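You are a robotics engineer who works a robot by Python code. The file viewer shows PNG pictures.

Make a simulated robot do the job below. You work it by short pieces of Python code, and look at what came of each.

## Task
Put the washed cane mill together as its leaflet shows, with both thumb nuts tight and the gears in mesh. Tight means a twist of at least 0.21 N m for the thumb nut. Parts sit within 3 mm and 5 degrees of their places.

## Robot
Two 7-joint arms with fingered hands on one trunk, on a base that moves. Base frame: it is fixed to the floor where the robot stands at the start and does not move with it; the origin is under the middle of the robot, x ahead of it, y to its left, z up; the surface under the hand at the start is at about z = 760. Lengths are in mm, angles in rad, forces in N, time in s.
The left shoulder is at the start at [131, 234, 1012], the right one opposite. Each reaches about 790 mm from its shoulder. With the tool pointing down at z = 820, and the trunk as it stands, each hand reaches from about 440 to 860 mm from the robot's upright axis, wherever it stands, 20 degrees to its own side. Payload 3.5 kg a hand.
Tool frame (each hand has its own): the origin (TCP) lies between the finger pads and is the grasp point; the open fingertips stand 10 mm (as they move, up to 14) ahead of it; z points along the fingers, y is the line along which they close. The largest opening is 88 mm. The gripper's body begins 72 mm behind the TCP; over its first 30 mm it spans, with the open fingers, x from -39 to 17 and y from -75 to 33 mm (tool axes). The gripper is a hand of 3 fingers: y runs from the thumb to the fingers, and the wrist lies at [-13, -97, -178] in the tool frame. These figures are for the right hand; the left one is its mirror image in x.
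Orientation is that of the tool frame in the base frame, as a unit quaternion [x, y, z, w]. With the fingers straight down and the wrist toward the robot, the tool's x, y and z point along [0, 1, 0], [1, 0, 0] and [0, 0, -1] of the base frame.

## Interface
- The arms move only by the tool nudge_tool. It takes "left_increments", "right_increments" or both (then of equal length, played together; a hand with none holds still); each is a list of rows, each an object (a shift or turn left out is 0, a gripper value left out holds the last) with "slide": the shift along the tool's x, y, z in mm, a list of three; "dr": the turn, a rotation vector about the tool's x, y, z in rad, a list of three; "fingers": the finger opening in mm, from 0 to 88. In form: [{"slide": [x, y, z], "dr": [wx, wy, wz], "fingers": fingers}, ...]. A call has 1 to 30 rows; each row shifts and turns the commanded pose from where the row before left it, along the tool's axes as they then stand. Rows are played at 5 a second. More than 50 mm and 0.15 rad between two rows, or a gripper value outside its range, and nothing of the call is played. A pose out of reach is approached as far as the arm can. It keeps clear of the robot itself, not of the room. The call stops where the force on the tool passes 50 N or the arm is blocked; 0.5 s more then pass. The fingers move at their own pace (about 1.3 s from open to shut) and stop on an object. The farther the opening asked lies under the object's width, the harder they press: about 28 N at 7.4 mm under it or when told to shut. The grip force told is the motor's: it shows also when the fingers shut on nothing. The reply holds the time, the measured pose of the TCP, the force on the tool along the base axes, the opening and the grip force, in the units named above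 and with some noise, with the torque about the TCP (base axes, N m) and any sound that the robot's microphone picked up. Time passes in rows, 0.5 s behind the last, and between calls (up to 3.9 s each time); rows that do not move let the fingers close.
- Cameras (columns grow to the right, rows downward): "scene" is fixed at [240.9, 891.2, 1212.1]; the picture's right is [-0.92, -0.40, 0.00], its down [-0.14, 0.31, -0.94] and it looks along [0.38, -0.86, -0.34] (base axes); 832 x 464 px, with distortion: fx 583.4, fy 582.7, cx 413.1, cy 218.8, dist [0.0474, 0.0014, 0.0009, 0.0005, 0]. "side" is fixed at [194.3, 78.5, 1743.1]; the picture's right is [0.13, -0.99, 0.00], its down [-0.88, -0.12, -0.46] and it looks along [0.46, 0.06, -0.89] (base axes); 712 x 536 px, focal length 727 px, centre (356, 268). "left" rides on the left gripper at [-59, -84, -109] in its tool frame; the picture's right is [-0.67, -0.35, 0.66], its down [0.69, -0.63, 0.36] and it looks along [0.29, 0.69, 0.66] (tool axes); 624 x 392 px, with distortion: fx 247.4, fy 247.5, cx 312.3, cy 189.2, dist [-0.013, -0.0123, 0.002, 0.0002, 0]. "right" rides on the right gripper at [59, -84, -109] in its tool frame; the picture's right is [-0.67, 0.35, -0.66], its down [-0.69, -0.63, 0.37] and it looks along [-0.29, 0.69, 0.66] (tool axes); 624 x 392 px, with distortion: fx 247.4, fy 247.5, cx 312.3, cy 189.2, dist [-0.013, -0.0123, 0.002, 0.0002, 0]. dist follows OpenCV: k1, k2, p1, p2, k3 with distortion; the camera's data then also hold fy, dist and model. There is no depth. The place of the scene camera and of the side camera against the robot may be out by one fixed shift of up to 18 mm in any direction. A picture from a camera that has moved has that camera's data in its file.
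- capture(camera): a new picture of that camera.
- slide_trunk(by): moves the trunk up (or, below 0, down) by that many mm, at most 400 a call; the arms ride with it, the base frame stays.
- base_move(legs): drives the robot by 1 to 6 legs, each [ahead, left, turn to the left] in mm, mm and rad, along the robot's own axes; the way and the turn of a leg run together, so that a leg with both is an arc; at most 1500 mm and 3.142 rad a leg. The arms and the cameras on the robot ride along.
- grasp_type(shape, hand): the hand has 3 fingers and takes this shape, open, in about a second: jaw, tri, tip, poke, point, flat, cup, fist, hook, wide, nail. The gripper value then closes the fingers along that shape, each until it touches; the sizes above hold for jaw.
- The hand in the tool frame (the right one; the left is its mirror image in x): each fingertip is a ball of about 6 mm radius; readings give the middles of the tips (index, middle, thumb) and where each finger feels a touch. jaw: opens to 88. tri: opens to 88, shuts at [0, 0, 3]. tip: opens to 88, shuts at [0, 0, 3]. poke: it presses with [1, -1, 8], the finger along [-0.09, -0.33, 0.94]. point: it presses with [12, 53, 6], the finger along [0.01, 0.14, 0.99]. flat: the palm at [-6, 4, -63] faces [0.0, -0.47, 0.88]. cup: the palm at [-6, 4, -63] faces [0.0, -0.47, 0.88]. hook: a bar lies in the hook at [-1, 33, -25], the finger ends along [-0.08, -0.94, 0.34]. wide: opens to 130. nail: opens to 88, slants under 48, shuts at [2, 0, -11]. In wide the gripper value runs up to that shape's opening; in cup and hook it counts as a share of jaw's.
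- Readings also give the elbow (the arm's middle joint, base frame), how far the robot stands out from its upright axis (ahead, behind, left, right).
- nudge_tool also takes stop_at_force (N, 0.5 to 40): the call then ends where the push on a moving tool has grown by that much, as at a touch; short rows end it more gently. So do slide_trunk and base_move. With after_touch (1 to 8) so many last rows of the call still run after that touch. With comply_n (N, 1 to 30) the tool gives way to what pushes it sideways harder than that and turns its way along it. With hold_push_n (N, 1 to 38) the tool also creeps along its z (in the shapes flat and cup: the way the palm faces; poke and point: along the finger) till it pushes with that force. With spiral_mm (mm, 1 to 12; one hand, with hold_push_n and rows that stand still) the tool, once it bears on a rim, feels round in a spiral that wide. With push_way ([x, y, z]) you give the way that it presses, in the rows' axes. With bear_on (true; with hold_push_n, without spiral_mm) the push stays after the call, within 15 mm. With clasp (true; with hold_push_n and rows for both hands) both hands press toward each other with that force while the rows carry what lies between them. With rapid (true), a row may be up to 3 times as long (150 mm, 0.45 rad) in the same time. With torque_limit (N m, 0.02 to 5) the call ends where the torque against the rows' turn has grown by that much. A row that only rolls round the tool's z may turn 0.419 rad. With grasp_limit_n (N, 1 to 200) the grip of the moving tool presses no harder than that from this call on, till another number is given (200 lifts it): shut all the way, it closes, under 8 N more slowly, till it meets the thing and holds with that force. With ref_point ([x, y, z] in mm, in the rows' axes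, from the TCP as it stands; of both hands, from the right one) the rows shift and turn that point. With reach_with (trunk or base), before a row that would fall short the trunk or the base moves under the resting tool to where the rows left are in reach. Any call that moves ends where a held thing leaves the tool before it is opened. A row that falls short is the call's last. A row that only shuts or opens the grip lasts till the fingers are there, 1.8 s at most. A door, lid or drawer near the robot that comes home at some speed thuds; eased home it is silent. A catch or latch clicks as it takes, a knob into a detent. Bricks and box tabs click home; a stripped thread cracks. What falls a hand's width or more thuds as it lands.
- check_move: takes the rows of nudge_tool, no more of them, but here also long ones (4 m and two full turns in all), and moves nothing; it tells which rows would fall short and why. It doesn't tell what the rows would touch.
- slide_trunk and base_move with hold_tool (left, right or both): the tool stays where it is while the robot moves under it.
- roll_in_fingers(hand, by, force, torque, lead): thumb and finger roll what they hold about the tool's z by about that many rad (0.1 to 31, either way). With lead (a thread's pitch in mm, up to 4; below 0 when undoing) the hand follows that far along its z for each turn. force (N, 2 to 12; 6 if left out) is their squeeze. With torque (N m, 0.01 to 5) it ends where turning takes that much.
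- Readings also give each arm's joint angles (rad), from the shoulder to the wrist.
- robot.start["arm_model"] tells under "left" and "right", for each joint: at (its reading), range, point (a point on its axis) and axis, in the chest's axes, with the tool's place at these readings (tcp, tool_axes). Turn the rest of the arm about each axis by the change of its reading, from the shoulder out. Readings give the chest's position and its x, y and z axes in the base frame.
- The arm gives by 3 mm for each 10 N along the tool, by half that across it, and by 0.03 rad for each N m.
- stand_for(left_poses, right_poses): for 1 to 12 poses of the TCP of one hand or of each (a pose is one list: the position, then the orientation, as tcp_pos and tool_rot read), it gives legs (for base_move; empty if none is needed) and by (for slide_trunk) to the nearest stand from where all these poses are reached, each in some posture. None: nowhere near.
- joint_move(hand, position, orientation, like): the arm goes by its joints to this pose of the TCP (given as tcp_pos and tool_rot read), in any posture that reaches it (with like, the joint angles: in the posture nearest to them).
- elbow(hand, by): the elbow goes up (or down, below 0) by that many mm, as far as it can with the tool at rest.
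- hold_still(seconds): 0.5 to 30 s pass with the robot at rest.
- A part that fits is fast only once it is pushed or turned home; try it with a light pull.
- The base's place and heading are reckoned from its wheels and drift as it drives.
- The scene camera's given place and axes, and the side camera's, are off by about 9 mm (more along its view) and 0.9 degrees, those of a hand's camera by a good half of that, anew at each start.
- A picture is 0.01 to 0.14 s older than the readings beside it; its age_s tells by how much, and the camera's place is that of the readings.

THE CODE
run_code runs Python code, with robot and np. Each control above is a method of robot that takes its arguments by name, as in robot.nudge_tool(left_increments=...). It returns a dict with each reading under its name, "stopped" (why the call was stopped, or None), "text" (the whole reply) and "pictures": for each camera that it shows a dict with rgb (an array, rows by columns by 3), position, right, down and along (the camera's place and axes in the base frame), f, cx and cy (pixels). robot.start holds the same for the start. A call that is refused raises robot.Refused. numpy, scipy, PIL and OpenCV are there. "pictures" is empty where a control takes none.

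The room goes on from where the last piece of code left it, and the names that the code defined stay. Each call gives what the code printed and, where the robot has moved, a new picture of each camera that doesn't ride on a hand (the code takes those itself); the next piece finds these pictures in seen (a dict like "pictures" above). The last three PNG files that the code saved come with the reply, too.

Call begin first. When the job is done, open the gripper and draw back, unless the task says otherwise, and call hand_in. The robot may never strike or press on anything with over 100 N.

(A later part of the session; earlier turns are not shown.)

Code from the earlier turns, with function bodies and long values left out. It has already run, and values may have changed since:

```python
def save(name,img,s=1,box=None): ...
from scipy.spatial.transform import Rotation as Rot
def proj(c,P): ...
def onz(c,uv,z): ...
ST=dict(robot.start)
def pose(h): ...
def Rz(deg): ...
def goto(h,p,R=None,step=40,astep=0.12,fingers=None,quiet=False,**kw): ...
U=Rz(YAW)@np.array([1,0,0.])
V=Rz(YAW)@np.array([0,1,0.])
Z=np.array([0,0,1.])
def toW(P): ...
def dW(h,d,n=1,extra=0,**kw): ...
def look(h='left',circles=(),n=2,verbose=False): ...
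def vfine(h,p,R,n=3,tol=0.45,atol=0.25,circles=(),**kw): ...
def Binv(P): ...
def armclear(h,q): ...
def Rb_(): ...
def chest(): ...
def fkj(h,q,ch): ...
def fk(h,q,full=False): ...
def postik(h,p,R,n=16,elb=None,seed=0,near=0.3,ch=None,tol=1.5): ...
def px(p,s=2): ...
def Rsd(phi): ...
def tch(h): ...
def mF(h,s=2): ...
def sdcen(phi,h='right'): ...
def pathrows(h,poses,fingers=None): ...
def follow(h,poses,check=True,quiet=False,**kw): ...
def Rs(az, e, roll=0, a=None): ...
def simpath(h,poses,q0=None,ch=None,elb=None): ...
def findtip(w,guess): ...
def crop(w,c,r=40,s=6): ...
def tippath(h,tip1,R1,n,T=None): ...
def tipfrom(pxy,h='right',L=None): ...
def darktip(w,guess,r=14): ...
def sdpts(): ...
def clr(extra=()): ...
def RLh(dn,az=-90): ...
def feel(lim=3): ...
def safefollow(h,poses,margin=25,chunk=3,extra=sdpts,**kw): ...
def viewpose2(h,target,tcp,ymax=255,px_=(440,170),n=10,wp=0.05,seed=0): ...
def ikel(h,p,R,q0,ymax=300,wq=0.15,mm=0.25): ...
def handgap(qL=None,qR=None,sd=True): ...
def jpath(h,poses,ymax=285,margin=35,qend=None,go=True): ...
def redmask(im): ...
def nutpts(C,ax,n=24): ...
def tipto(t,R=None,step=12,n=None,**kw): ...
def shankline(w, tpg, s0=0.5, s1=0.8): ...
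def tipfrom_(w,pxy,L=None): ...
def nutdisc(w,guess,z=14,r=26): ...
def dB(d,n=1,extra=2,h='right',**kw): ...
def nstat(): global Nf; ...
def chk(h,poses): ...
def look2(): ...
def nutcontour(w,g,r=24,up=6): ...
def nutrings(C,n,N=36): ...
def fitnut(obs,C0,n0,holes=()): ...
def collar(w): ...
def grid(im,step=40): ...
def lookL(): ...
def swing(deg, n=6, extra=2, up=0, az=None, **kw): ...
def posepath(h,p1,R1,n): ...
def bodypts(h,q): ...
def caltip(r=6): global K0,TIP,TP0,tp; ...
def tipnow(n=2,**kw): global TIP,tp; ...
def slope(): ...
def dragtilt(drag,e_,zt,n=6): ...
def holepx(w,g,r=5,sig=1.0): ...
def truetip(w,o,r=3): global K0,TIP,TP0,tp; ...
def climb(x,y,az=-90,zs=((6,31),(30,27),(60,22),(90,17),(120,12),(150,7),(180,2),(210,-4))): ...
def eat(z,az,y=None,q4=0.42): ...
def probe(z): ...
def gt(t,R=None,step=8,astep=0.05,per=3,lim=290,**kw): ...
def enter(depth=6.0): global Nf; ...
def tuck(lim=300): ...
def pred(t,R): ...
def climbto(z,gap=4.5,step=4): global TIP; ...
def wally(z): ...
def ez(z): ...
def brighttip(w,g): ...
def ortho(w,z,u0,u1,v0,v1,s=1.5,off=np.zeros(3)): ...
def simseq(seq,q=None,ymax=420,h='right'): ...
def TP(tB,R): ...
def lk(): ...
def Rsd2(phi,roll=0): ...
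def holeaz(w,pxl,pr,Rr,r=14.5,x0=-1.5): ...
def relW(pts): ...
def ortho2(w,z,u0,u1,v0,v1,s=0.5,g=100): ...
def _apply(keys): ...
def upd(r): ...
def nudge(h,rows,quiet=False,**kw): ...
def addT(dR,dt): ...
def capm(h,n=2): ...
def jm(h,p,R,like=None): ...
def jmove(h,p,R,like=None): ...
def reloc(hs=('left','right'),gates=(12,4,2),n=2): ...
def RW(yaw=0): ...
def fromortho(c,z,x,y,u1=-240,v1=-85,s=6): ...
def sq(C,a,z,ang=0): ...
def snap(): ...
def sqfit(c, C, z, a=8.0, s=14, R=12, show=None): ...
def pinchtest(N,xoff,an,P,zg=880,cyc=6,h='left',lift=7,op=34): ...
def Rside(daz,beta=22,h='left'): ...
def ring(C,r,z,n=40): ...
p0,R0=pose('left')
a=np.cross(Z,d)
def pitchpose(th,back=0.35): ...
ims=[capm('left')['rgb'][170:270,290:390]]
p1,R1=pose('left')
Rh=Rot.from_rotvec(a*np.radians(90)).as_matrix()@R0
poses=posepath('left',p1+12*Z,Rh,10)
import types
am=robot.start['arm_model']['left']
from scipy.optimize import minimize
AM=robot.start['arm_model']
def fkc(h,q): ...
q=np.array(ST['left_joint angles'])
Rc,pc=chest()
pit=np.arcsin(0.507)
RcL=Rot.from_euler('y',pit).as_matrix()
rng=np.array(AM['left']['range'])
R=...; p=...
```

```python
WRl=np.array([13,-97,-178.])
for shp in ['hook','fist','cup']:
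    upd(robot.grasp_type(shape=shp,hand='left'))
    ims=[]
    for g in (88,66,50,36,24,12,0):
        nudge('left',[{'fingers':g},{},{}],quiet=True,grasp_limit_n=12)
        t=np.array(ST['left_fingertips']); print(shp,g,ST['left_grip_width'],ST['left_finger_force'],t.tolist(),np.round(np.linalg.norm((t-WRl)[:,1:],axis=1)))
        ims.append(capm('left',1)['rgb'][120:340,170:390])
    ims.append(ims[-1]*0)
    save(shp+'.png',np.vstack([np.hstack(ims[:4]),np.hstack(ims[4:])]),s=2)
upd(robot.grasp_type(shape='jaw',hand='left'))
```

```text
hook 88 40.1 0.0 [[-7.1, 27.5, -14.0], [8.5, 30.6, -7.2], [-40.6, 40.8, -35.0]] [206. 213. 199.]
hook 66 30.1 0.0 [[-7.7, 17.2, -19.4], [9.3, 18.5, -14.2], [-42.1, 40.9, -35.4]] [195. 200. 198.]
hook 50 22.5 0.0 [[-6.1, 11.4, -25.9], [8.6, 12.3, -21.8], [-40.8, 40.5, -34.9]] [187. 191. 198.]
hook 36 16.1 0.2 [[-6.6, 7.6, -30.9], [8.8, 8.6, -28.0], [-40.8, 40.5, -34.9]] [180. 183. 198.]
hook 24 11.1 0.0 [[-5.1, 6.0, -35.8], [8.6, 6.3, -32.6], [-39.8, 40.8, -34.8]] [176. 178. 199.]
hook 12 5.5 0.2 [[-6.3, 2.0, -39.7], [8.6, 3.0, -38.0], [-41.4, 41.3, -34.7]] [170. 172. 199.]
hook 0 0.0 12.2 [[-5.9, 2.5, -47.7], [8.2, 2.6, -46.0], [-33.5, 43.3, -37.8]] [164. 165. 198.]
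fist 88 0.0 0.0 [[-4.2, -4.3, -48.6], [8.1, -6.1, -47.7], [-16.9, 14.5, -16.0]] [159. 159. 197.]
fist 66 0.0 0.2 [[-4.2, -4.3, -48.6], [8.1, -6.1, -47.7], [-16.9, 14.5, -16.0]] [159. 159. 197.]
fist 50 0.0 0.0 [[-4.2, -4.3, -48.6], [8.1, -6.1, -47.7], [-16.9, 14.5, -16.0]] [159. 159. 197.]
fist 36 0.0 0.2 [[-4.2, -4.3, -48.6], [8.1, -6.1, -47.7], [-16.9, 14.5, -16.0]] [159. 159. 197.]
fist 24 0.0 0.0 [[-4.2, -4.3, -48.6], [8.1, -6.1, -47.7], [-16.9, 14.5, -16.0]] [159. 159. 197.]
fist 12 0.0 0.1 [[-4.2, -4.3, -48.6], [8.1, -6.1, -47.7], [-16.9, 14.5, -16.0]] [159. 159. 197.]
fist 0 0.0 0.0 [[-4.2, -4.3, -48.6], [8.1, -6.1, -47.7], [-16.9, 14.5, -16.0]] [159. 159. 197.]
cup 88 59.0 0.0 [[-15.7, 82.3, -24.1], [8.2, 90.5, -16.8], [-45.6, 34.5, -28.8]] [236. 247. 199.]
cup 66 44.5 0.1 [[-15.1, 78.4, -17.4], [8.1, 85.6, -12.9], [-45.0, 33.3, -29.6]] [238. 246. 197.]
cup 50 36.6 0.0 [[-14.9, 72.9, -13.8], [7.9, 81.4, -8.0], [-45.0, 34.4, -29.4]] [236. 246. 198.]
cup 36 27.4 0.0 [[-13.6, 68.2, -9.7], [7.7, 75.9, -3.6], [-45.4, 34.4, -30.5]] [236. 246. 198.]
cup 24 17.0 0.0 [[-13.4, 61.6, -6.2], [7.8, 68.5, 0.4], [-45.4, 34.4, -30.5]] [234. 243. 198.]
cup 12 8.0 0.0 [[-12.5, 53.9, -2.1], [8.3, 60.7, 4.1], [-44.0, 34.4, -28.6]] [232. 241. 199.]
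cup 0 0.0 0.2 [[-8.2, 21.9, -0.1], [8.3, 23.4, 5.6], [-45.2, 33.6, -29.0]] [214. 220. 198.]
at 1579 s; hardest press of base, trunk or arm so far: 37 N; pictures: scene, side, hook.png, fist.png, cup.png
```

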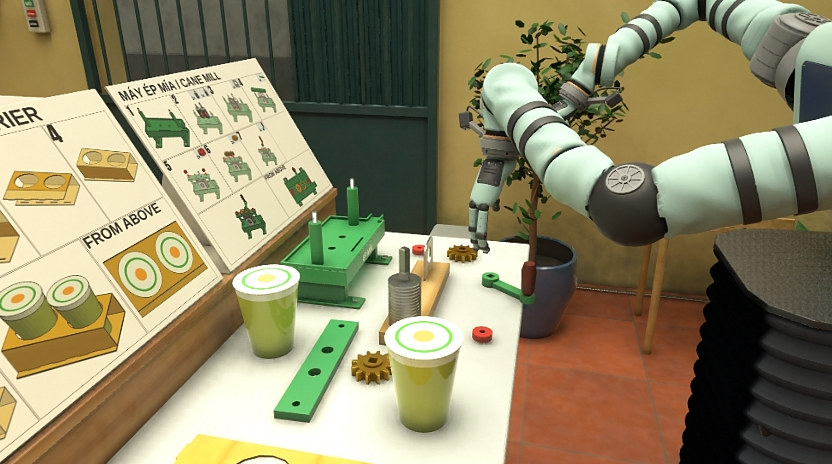

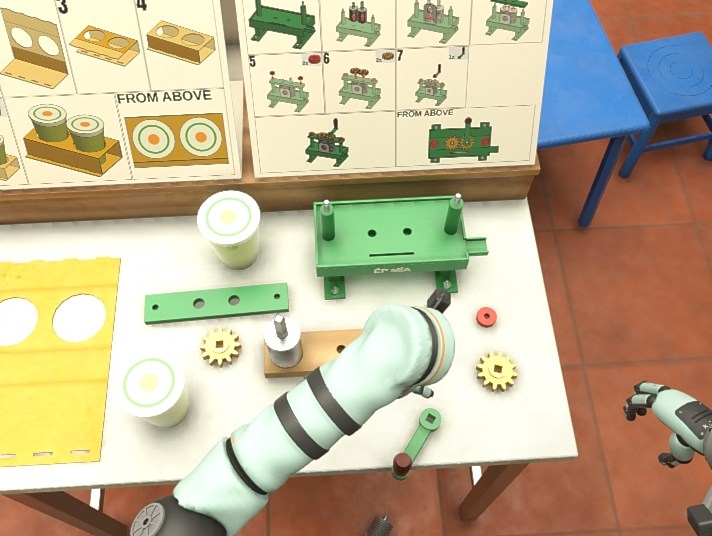

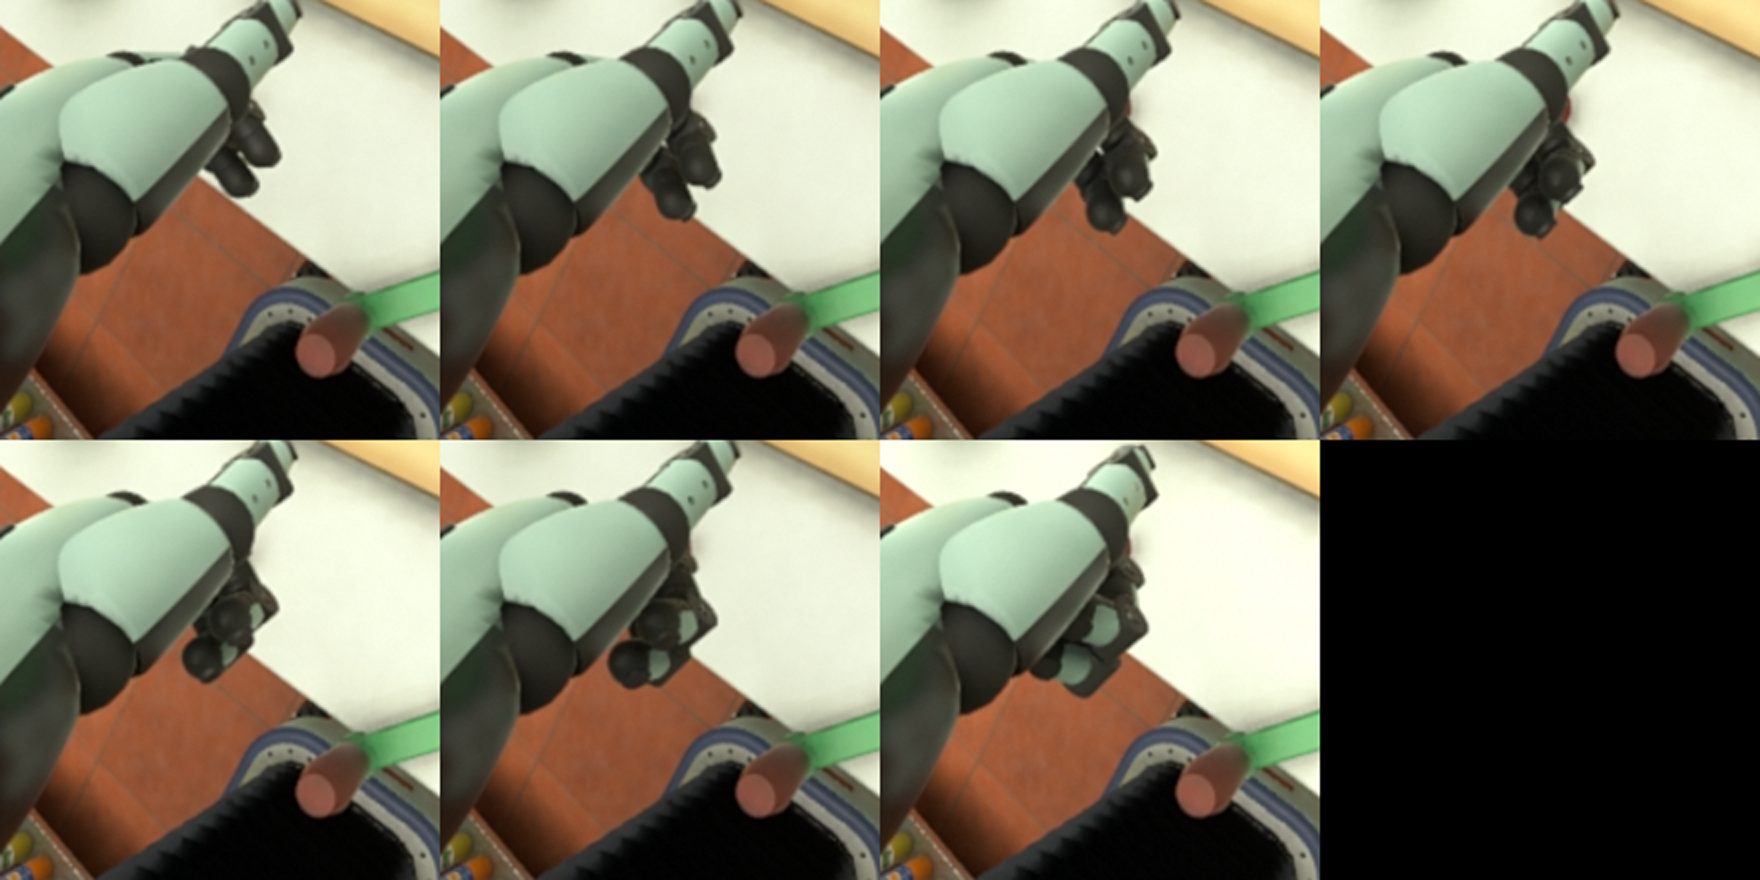

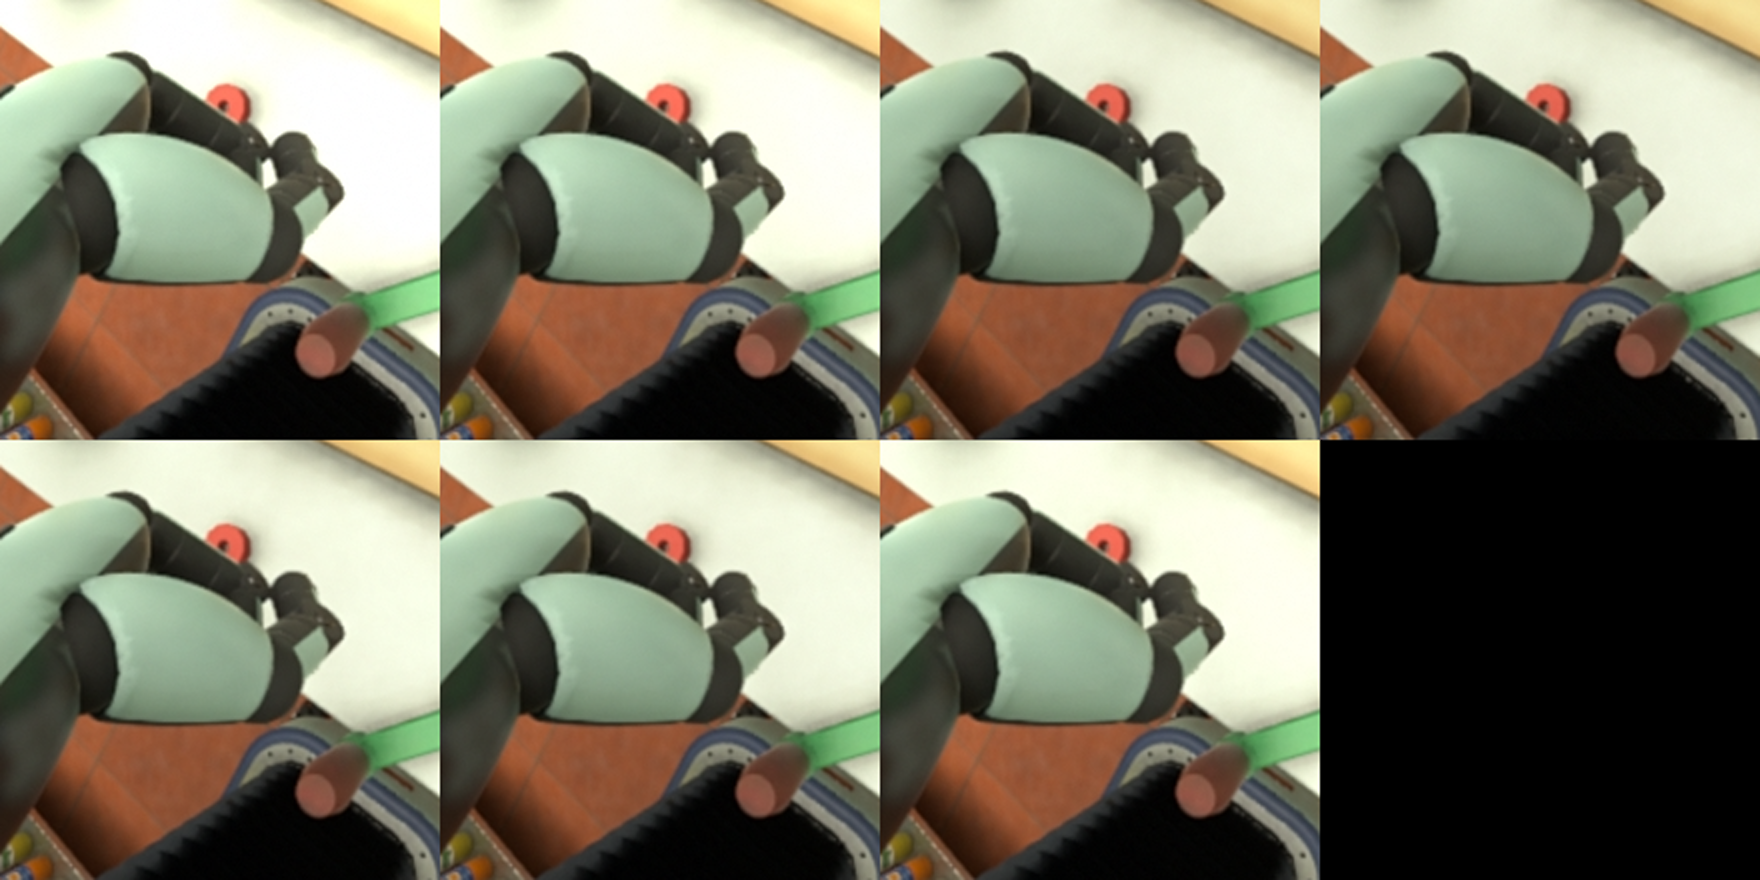

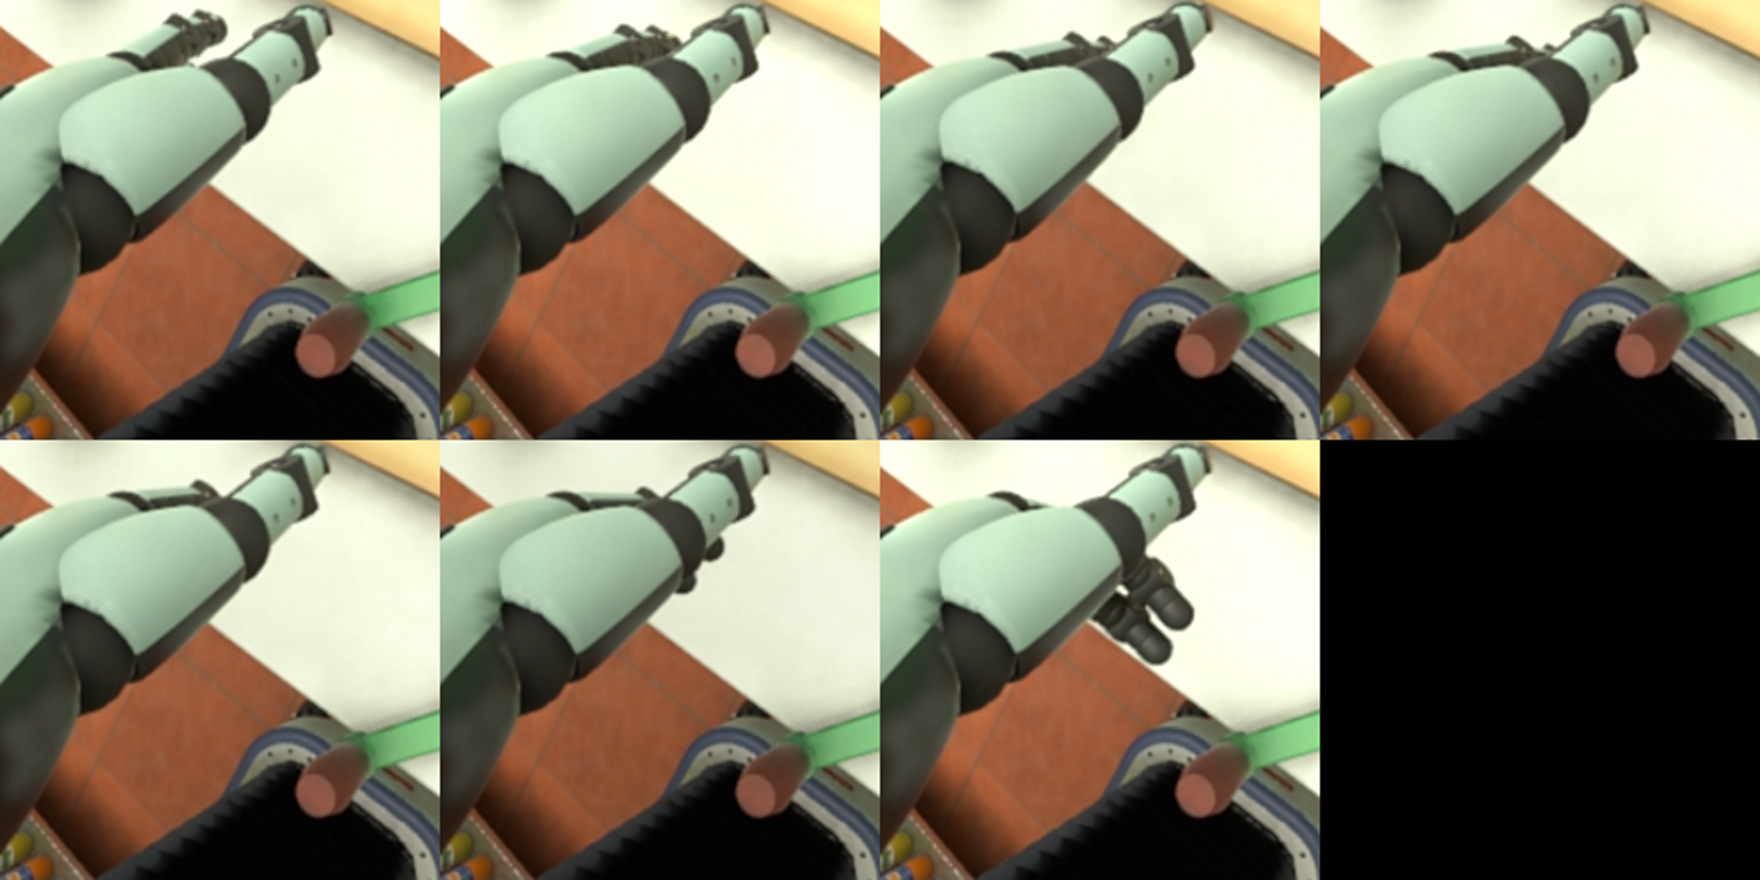

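```python
upd(robot.grasp_type(shape='hook',hand='left'))
c=look('left',verbose=True); cA=c
print(toW(c['tv'][0]),toW(pose('left')[0]))
im=ortho2(c,775,-360,-220,-90,50,s=0.2,g=20)
print(type(im))
save('L.png',im)
save('L2.png',c['rgb'],s=2)
```

```text
loc 581 n 0 med -1.00 dpos [0. 0. 0.] drot [0. 0. 0.]
[-267.26   16.51  893.06] [-265.78   15.85  892.7 ]
<class 'numpy.ndarray'>
at 1581 s; hardest press of base, trunk or arm so far: 37 N; pictures: scene, side, L.png, L2.png
```

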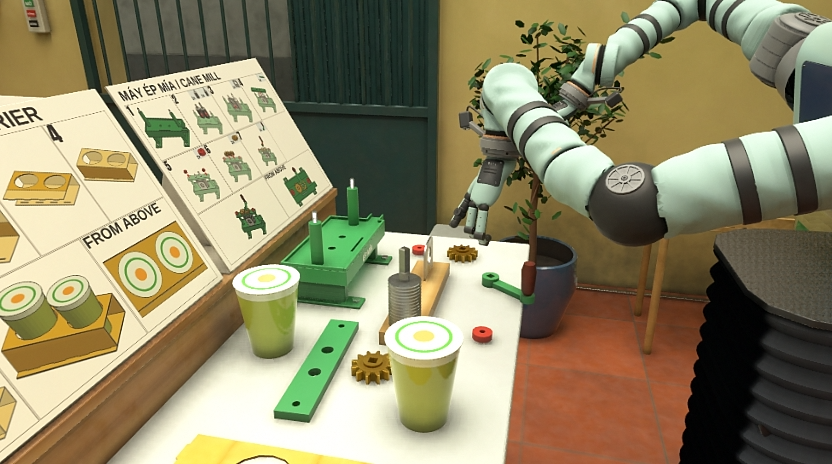

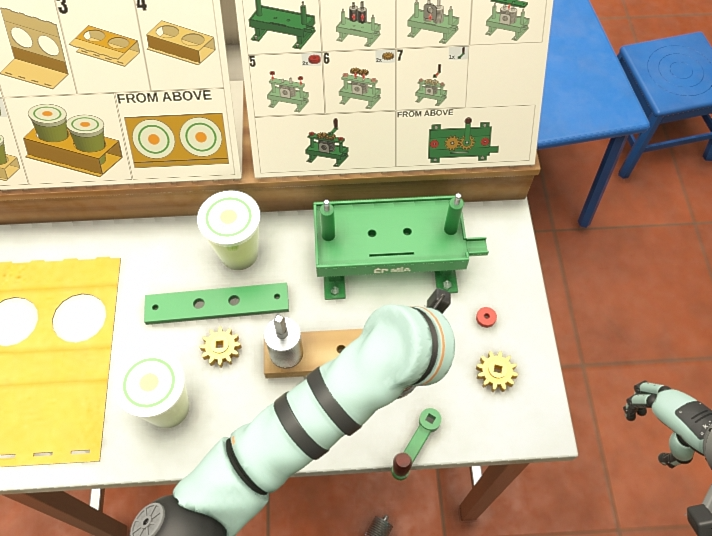

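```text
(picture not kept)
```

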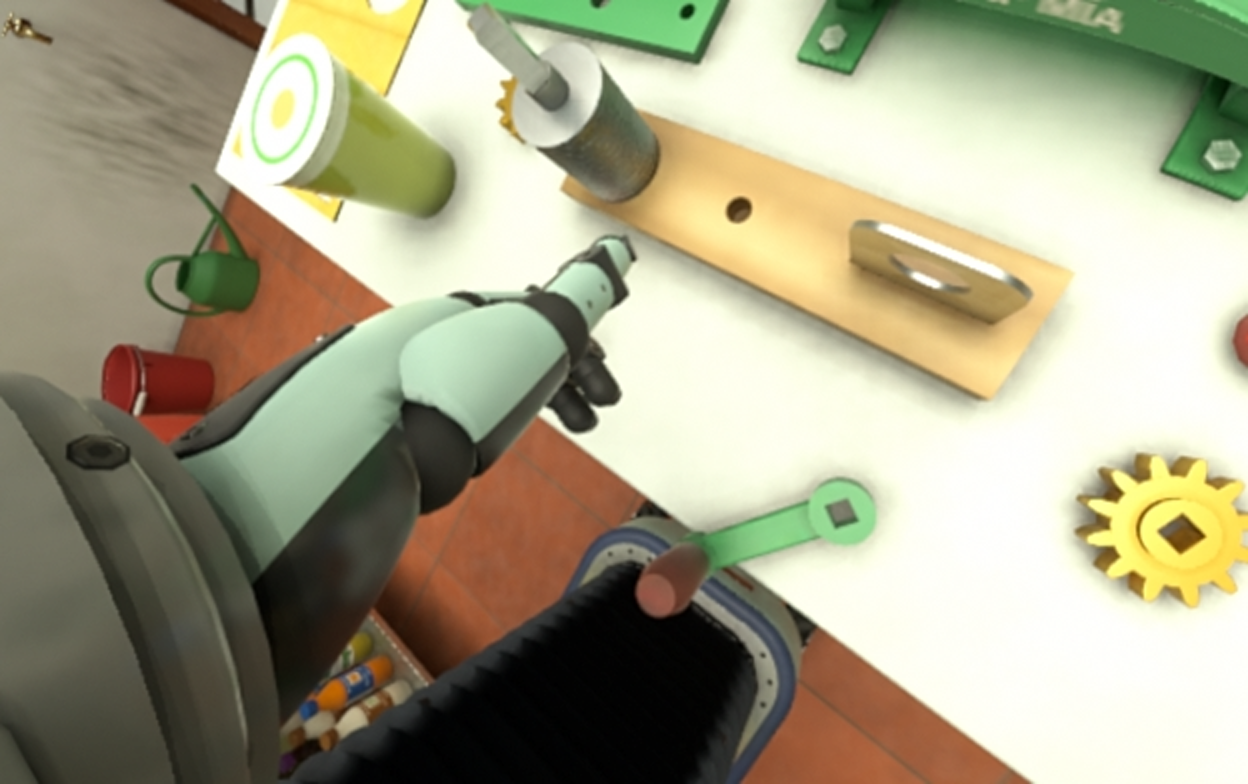

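```python
hub=onz(cA,(842/2-.25,512/2-.25),775); H2=onz(cA,(657/2-.25,595/2-.25),826.9)
print(toW(hub),toW(H2),np.linalg.norm((hub-H2)[:2]))
dd=toW(hub)-toW(H2); DAZ=np.degrees(np.arctan2(dd[1],dd[0])); print(DAZ)
POC=np.array([0,22,-42.])
def hookpose(Hxy,daz,beta,s=36,poc=POC):
    R=Rside(daz,beta); P=np.array([Hxy[0],Hxy[1],761+s]); return P-R@poc,R
ph,Rhk=hookpose(H2,DAZ,41)
print(toW(ph), toW(ph+Rhk@WRl), Binv(ph+Rhk@WRl))
sol=postik('left',ph,Rhk)
print(sol if not isinstance(sol,list) else sol[:6])
```

```text
[-265.5   -42.09  775.  ] [-331.62    3.38  826.9 ] 80.25022262664889
-34.516139650362575
[-342.42  -42.78  797.  ] [-480.85  105.3   784.  ] [326.88  79.88 784.  ]
[(np.float64(-0.8756563632955953), array([ 0.2 ,  0.12, -0.62,  1.6 ,  2.36, -0.03, -0.67]), np.float64(0.49999619743923107), array([ -8.75, 247.37, 817.91])), (np.float64(-0.828010044628475), array([ 1.15,  0.48, -1.88,  1.62,  1.75,  1.32,  0.34]), np.float64(0.6889200828818676), array([207.77, 340.06, 965.93])), (np.float64(-0.7738244077797073), array([ 0.59,  0.45, -1.16,  1.62,  1.62,  0.63,  0.24]), np.float64(0.8545294036220116), array([ 84.44, 343.36, 865.7 ])), (np.float64(-0.6400629901645561), array([ 0.17,  0.06, -0.56,  1.6 ,  1.79, -0.1 , -0.11]), np.float64(0.4660757850745365), array([-15.91, 232.11, 816.61])), (np.float64(-0.5717336174368907), array([ 0.22,  0.15, -0.65,  1.6 ,  0.77,  0.03,  0.93]), np.float64(0.5470337912656322), array([ -4.16, 255.97, 819.11])), (np.float64(-0.5350934843416285), array([ 1.3 ,  0.42, -2.07,  1.61, -0.47, -1.5 , -1.89]), np.float64(0.49546308205864964), array([235.24, 316.29, 994.56]))]
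at 1581 s; hardest press of base, trunk or arm so far: 37 N; pictures: none, as the robot has not moved
```

```python
POC=np.array([0,19,-35.])
ph,Rhk=hookpose(H2,DAZ,41,s=38,poc=POC)
poses=posepath('left',ph+95*Z,Rhk,16)
print(chk('left',poses))
follow('left',poses[:8]); print(np.round(ST['left_joint angles'],2), toW(ST['left_elbow']), armclear('left',np.array(ST['left_joint angles'])))
if not ST['stopped']:
    follow('left',poses[8:]); print(np.round(ST['left_joint angles'],2), toW(ST['left_elbow']), armclear('left',np.array(ST['left_joint angles'])))
c=look('left',verbose=True); print(toW(c['tv'][0]),toW(pose('left')[0])); save('L.png',c['rgb'],s=2)
```

```text
ok
left t=1583.7 p [442.46  38.56 894.3 ] yaw/pitch/roll [ 47.44  24.92 -50.64] F [ 1.7  -0.09  0.  ] T [-0.01  0.01  0.01] w 39.8 gf 0.1  
[ 0.66  0.11 -0.55  2.    2.63  1.92 -1.82] [-574.47  260.54  862.3 ] (np.float64(105.32443182739462), 'table')
left t=1585.8 p [408.84   8.27 892.9 ] yaw/pitch/roll [ 24.96   0.29 -89.99] F [-0.93 -0.55 -0.1 ] T [-0.04 -0.02  0.01] w 39.8 gf 0.1  
[ 0.31  0.28 -0.7   1.94  2.77  0.39 -1.12] [-676.24  321.15  829.6 ] (np.float64(105.8696547734827), 'table')
loc 582 n 32 med 0.42 dpos [-0.42  0.46  0.29] drot [ 0.09 -0.03  0.02]
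[-342.28  -31.83  893.74] [-341.77  -34.59  892.9 ]
at 1586 s; hardest press of base, trunk or arm so far: 37 N; pictures: scene, side, L.png
```

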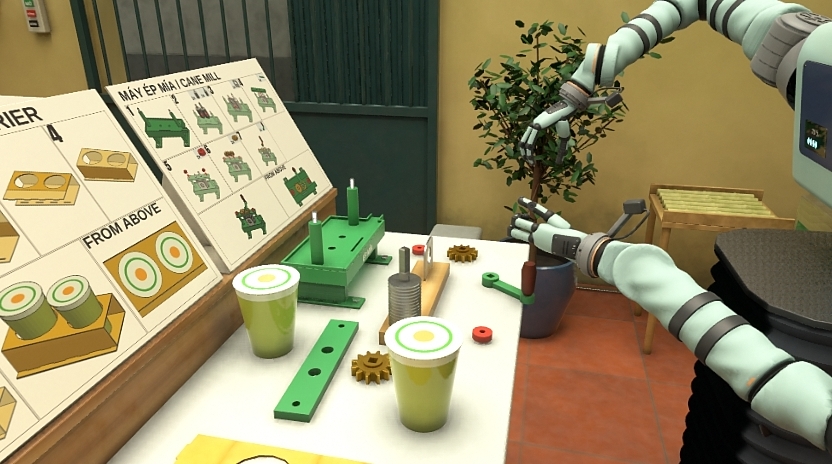

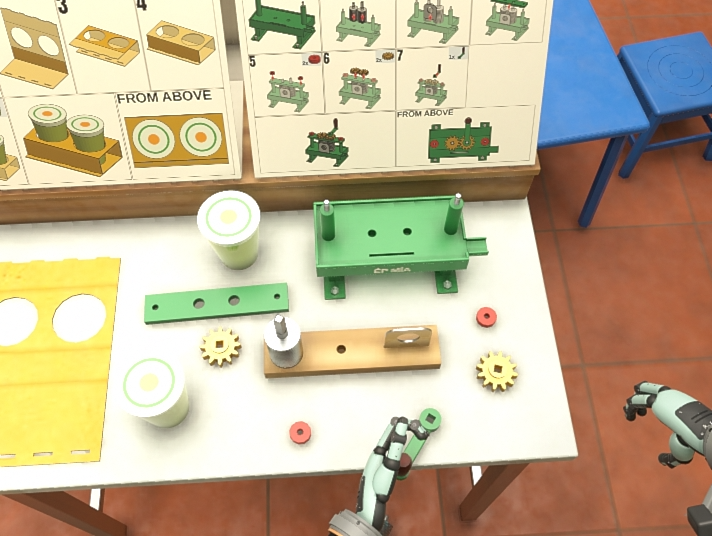

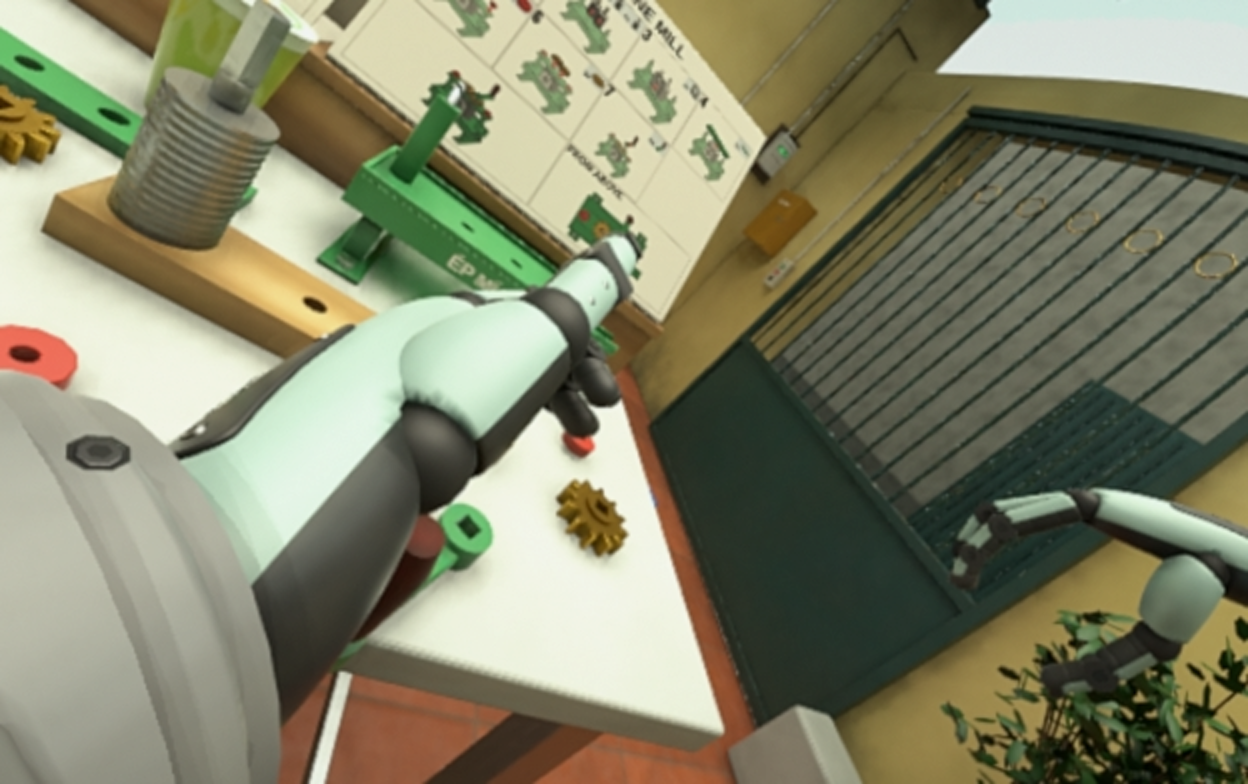

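```python
Hn=onz(c,(424/2-.25,537/2-.25),826.9); hubn=onz(c,(469/2-.25,526/2-.25),775)
print(toW(Hn),toW(hubn))
H2=(Hn+H2)/2 if np.linalg.norm(Hn-H2)<4 else H2
ph,Rhk=hookpose(H2,DAZ,41,s=38,poc=POC)
c=vfine('left',ph+60*Z,Rhk,n=2)
r=dW('left',[0,0,-35],n=10,extra=2,stop_at_force=1.8); tch('left')
c=look('left'); print(toW(c['tv'][0]),toW(ph)); save('L.png',c['rgb'],s=2)
```

```text
[-331.46    3.28  826.9 ] [-264.41  -41.18  775.  ]
vis [-342.06  -35.06  858.29] rot(u,v,z) [-89.44 -11.31  11.82] read [-340.59  -35.28  857.9 ] F [0.4, 0.08, 0.7]
left t=1589.8 p [409.61   5.73 824.5 ] yaw/pitch/roll [ 24.85   0.26 -89.88] F [ 0.38 -0.42  0.5 ] T [-0.03 -0.01 -0.01] w 39.8 gf 0.0  
   tips [[-7.5, 27.7, -14.6], [9.6, 30.3, -8.5], [-41.2, 41.2, -34.1]] touch None meanF [0.22, -0.28, 0.02] w 39.8 gf 0.0
[-343.05  -34.22  824.14] [-341.18  -35.31  799.  ]
at 1590 s; hardest press of base, trunk or arm so far: 37 N; pictures: scene, side, L.png
```

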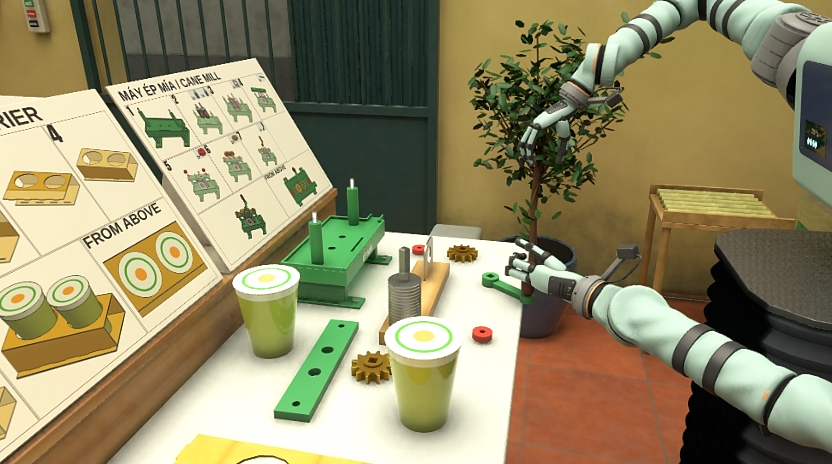

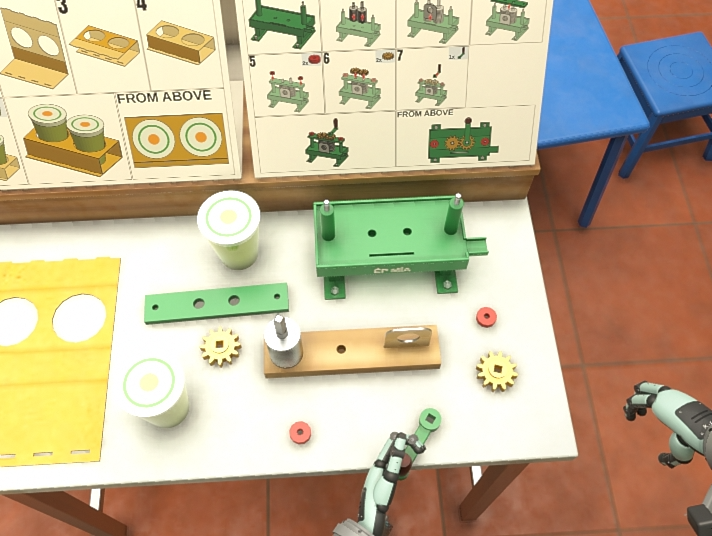

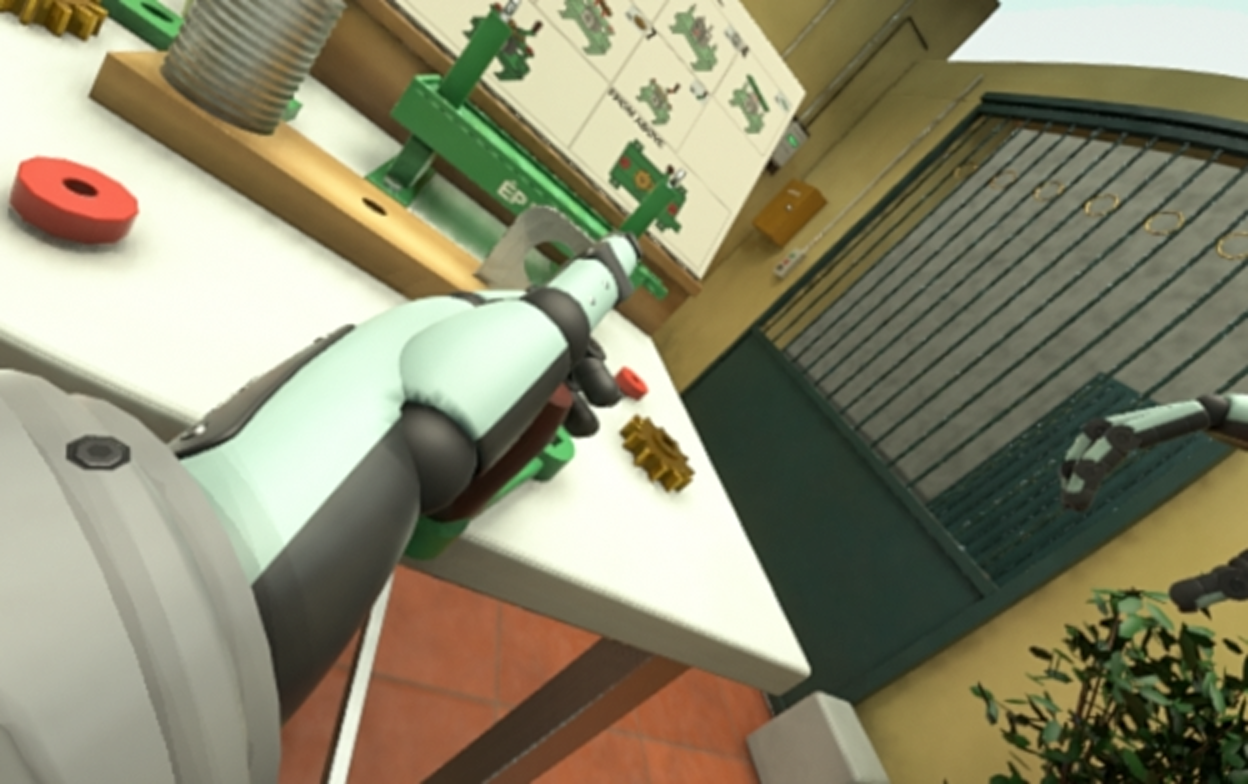

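```python
r=dW('left',[1,-0.7,-13],n=5,extra=2,stop_at_force=1.8); tch('left')
cr=capm('right'); save('R.png',cr['rgb'],s=2)
print(proj(cr,np.array([H2])))
```

```text
left t=1591.4 p [411.19   5.34 811.4 ] yaw/pitch/roll [ 24.85   0.26 -89.88] F [ 0.5   0.07 -0.7 ] T [0.04 0.02 0.02] w 39.8 gf 0.0  
   tips [[-7.5, 27.7, -14.6], [9.6, 30.3, -8.5], [-41.2, 41.2, -34.1]] touch None meanF [0.19, 0.12, 0.28] w 39.8 gf 0.0
[[86.1  -1.28]]
at 1591 s; hardest press of base, trunk or arm so far: 37 N; pictures: scene, side, R.png
```

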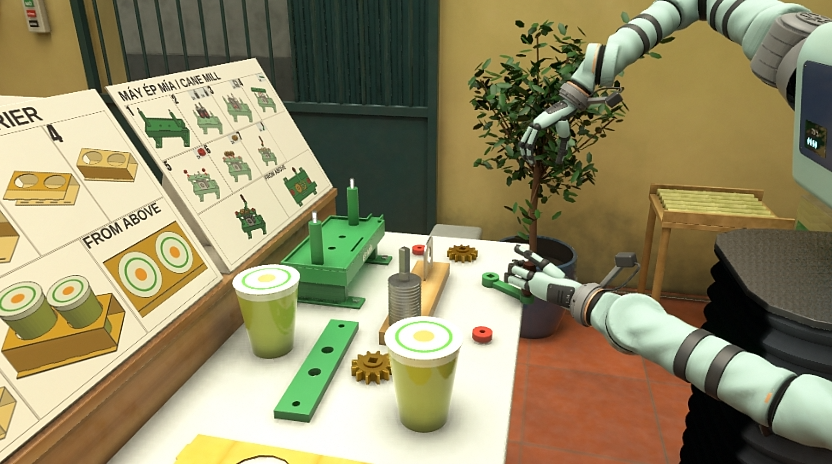

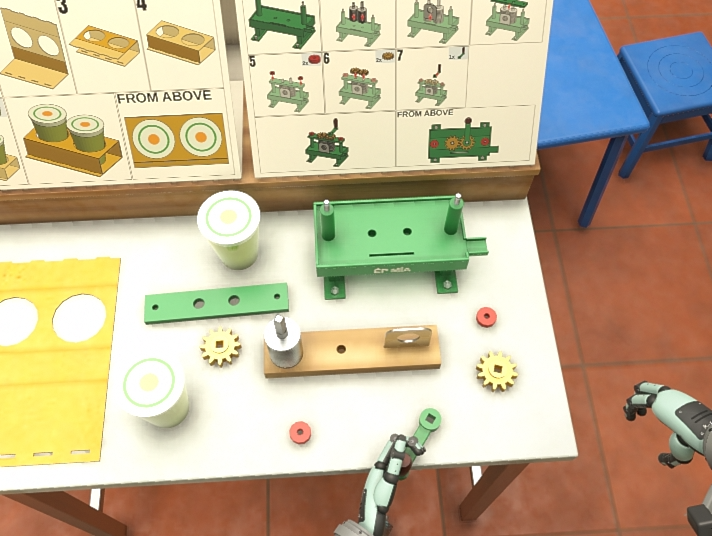

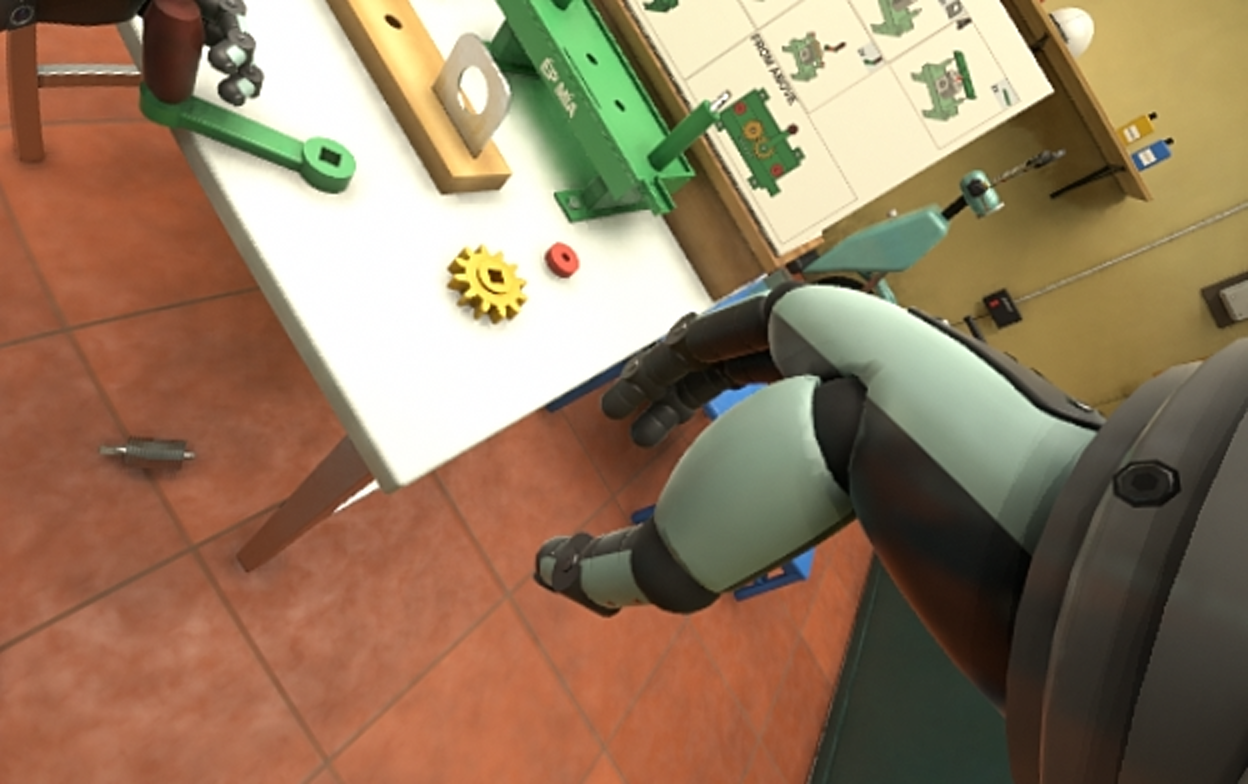

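```python
pr,Rr=pose('right')
goto('right',pr+40*V-10*U-20*Z,Rz(32)@Rr,quiet=True); print(ST['stopped'],toW(ST['right_elbow']))
r=dW('left',[0,0,-11.5],n=5,extra=2,stop_at_force=1.8); tch('left')
cr=capm('right'); uv=proj(cr,np.array([H2]))[0]; print(uv)
save('R.png',cr['rgb'],s=6,box=(max(0,int(uv[0])-90),max(0,int(uv[1])-60),int(uv[0])+110,int(uv[1])+100))
```

```text
None [-596.13 -477.26 1224.  ]
left t=1594.6 p [410.85   6.46 800.8 ] yaw/pitch/roll [ 25.07   0.13 -89.79] F [-0.49  0.13  0.5 ] T [ 0.03 -0.02  0.06] w 39.8 gf 0.0 STOP: stopped in row 7 (left hand): the force on the tool changed by as much as was asked; the commanded pose now lies on the row's line, as far along as the tool got
   tips [[-7.5, 27.7, -14.6], [9.6, 30.3, -8.5], [-43.2, 39.2, -34.1]] touch [None, None, [-27.3, 18.4, -45.3]] meanF [-0.71, 0.7, 2.05] w 39.8 gf 0.0
[250.22  62.65]
at 1595 s; hardest press of base, trunk or arm so far: 37 N; pictures: scene, side, R.png
```

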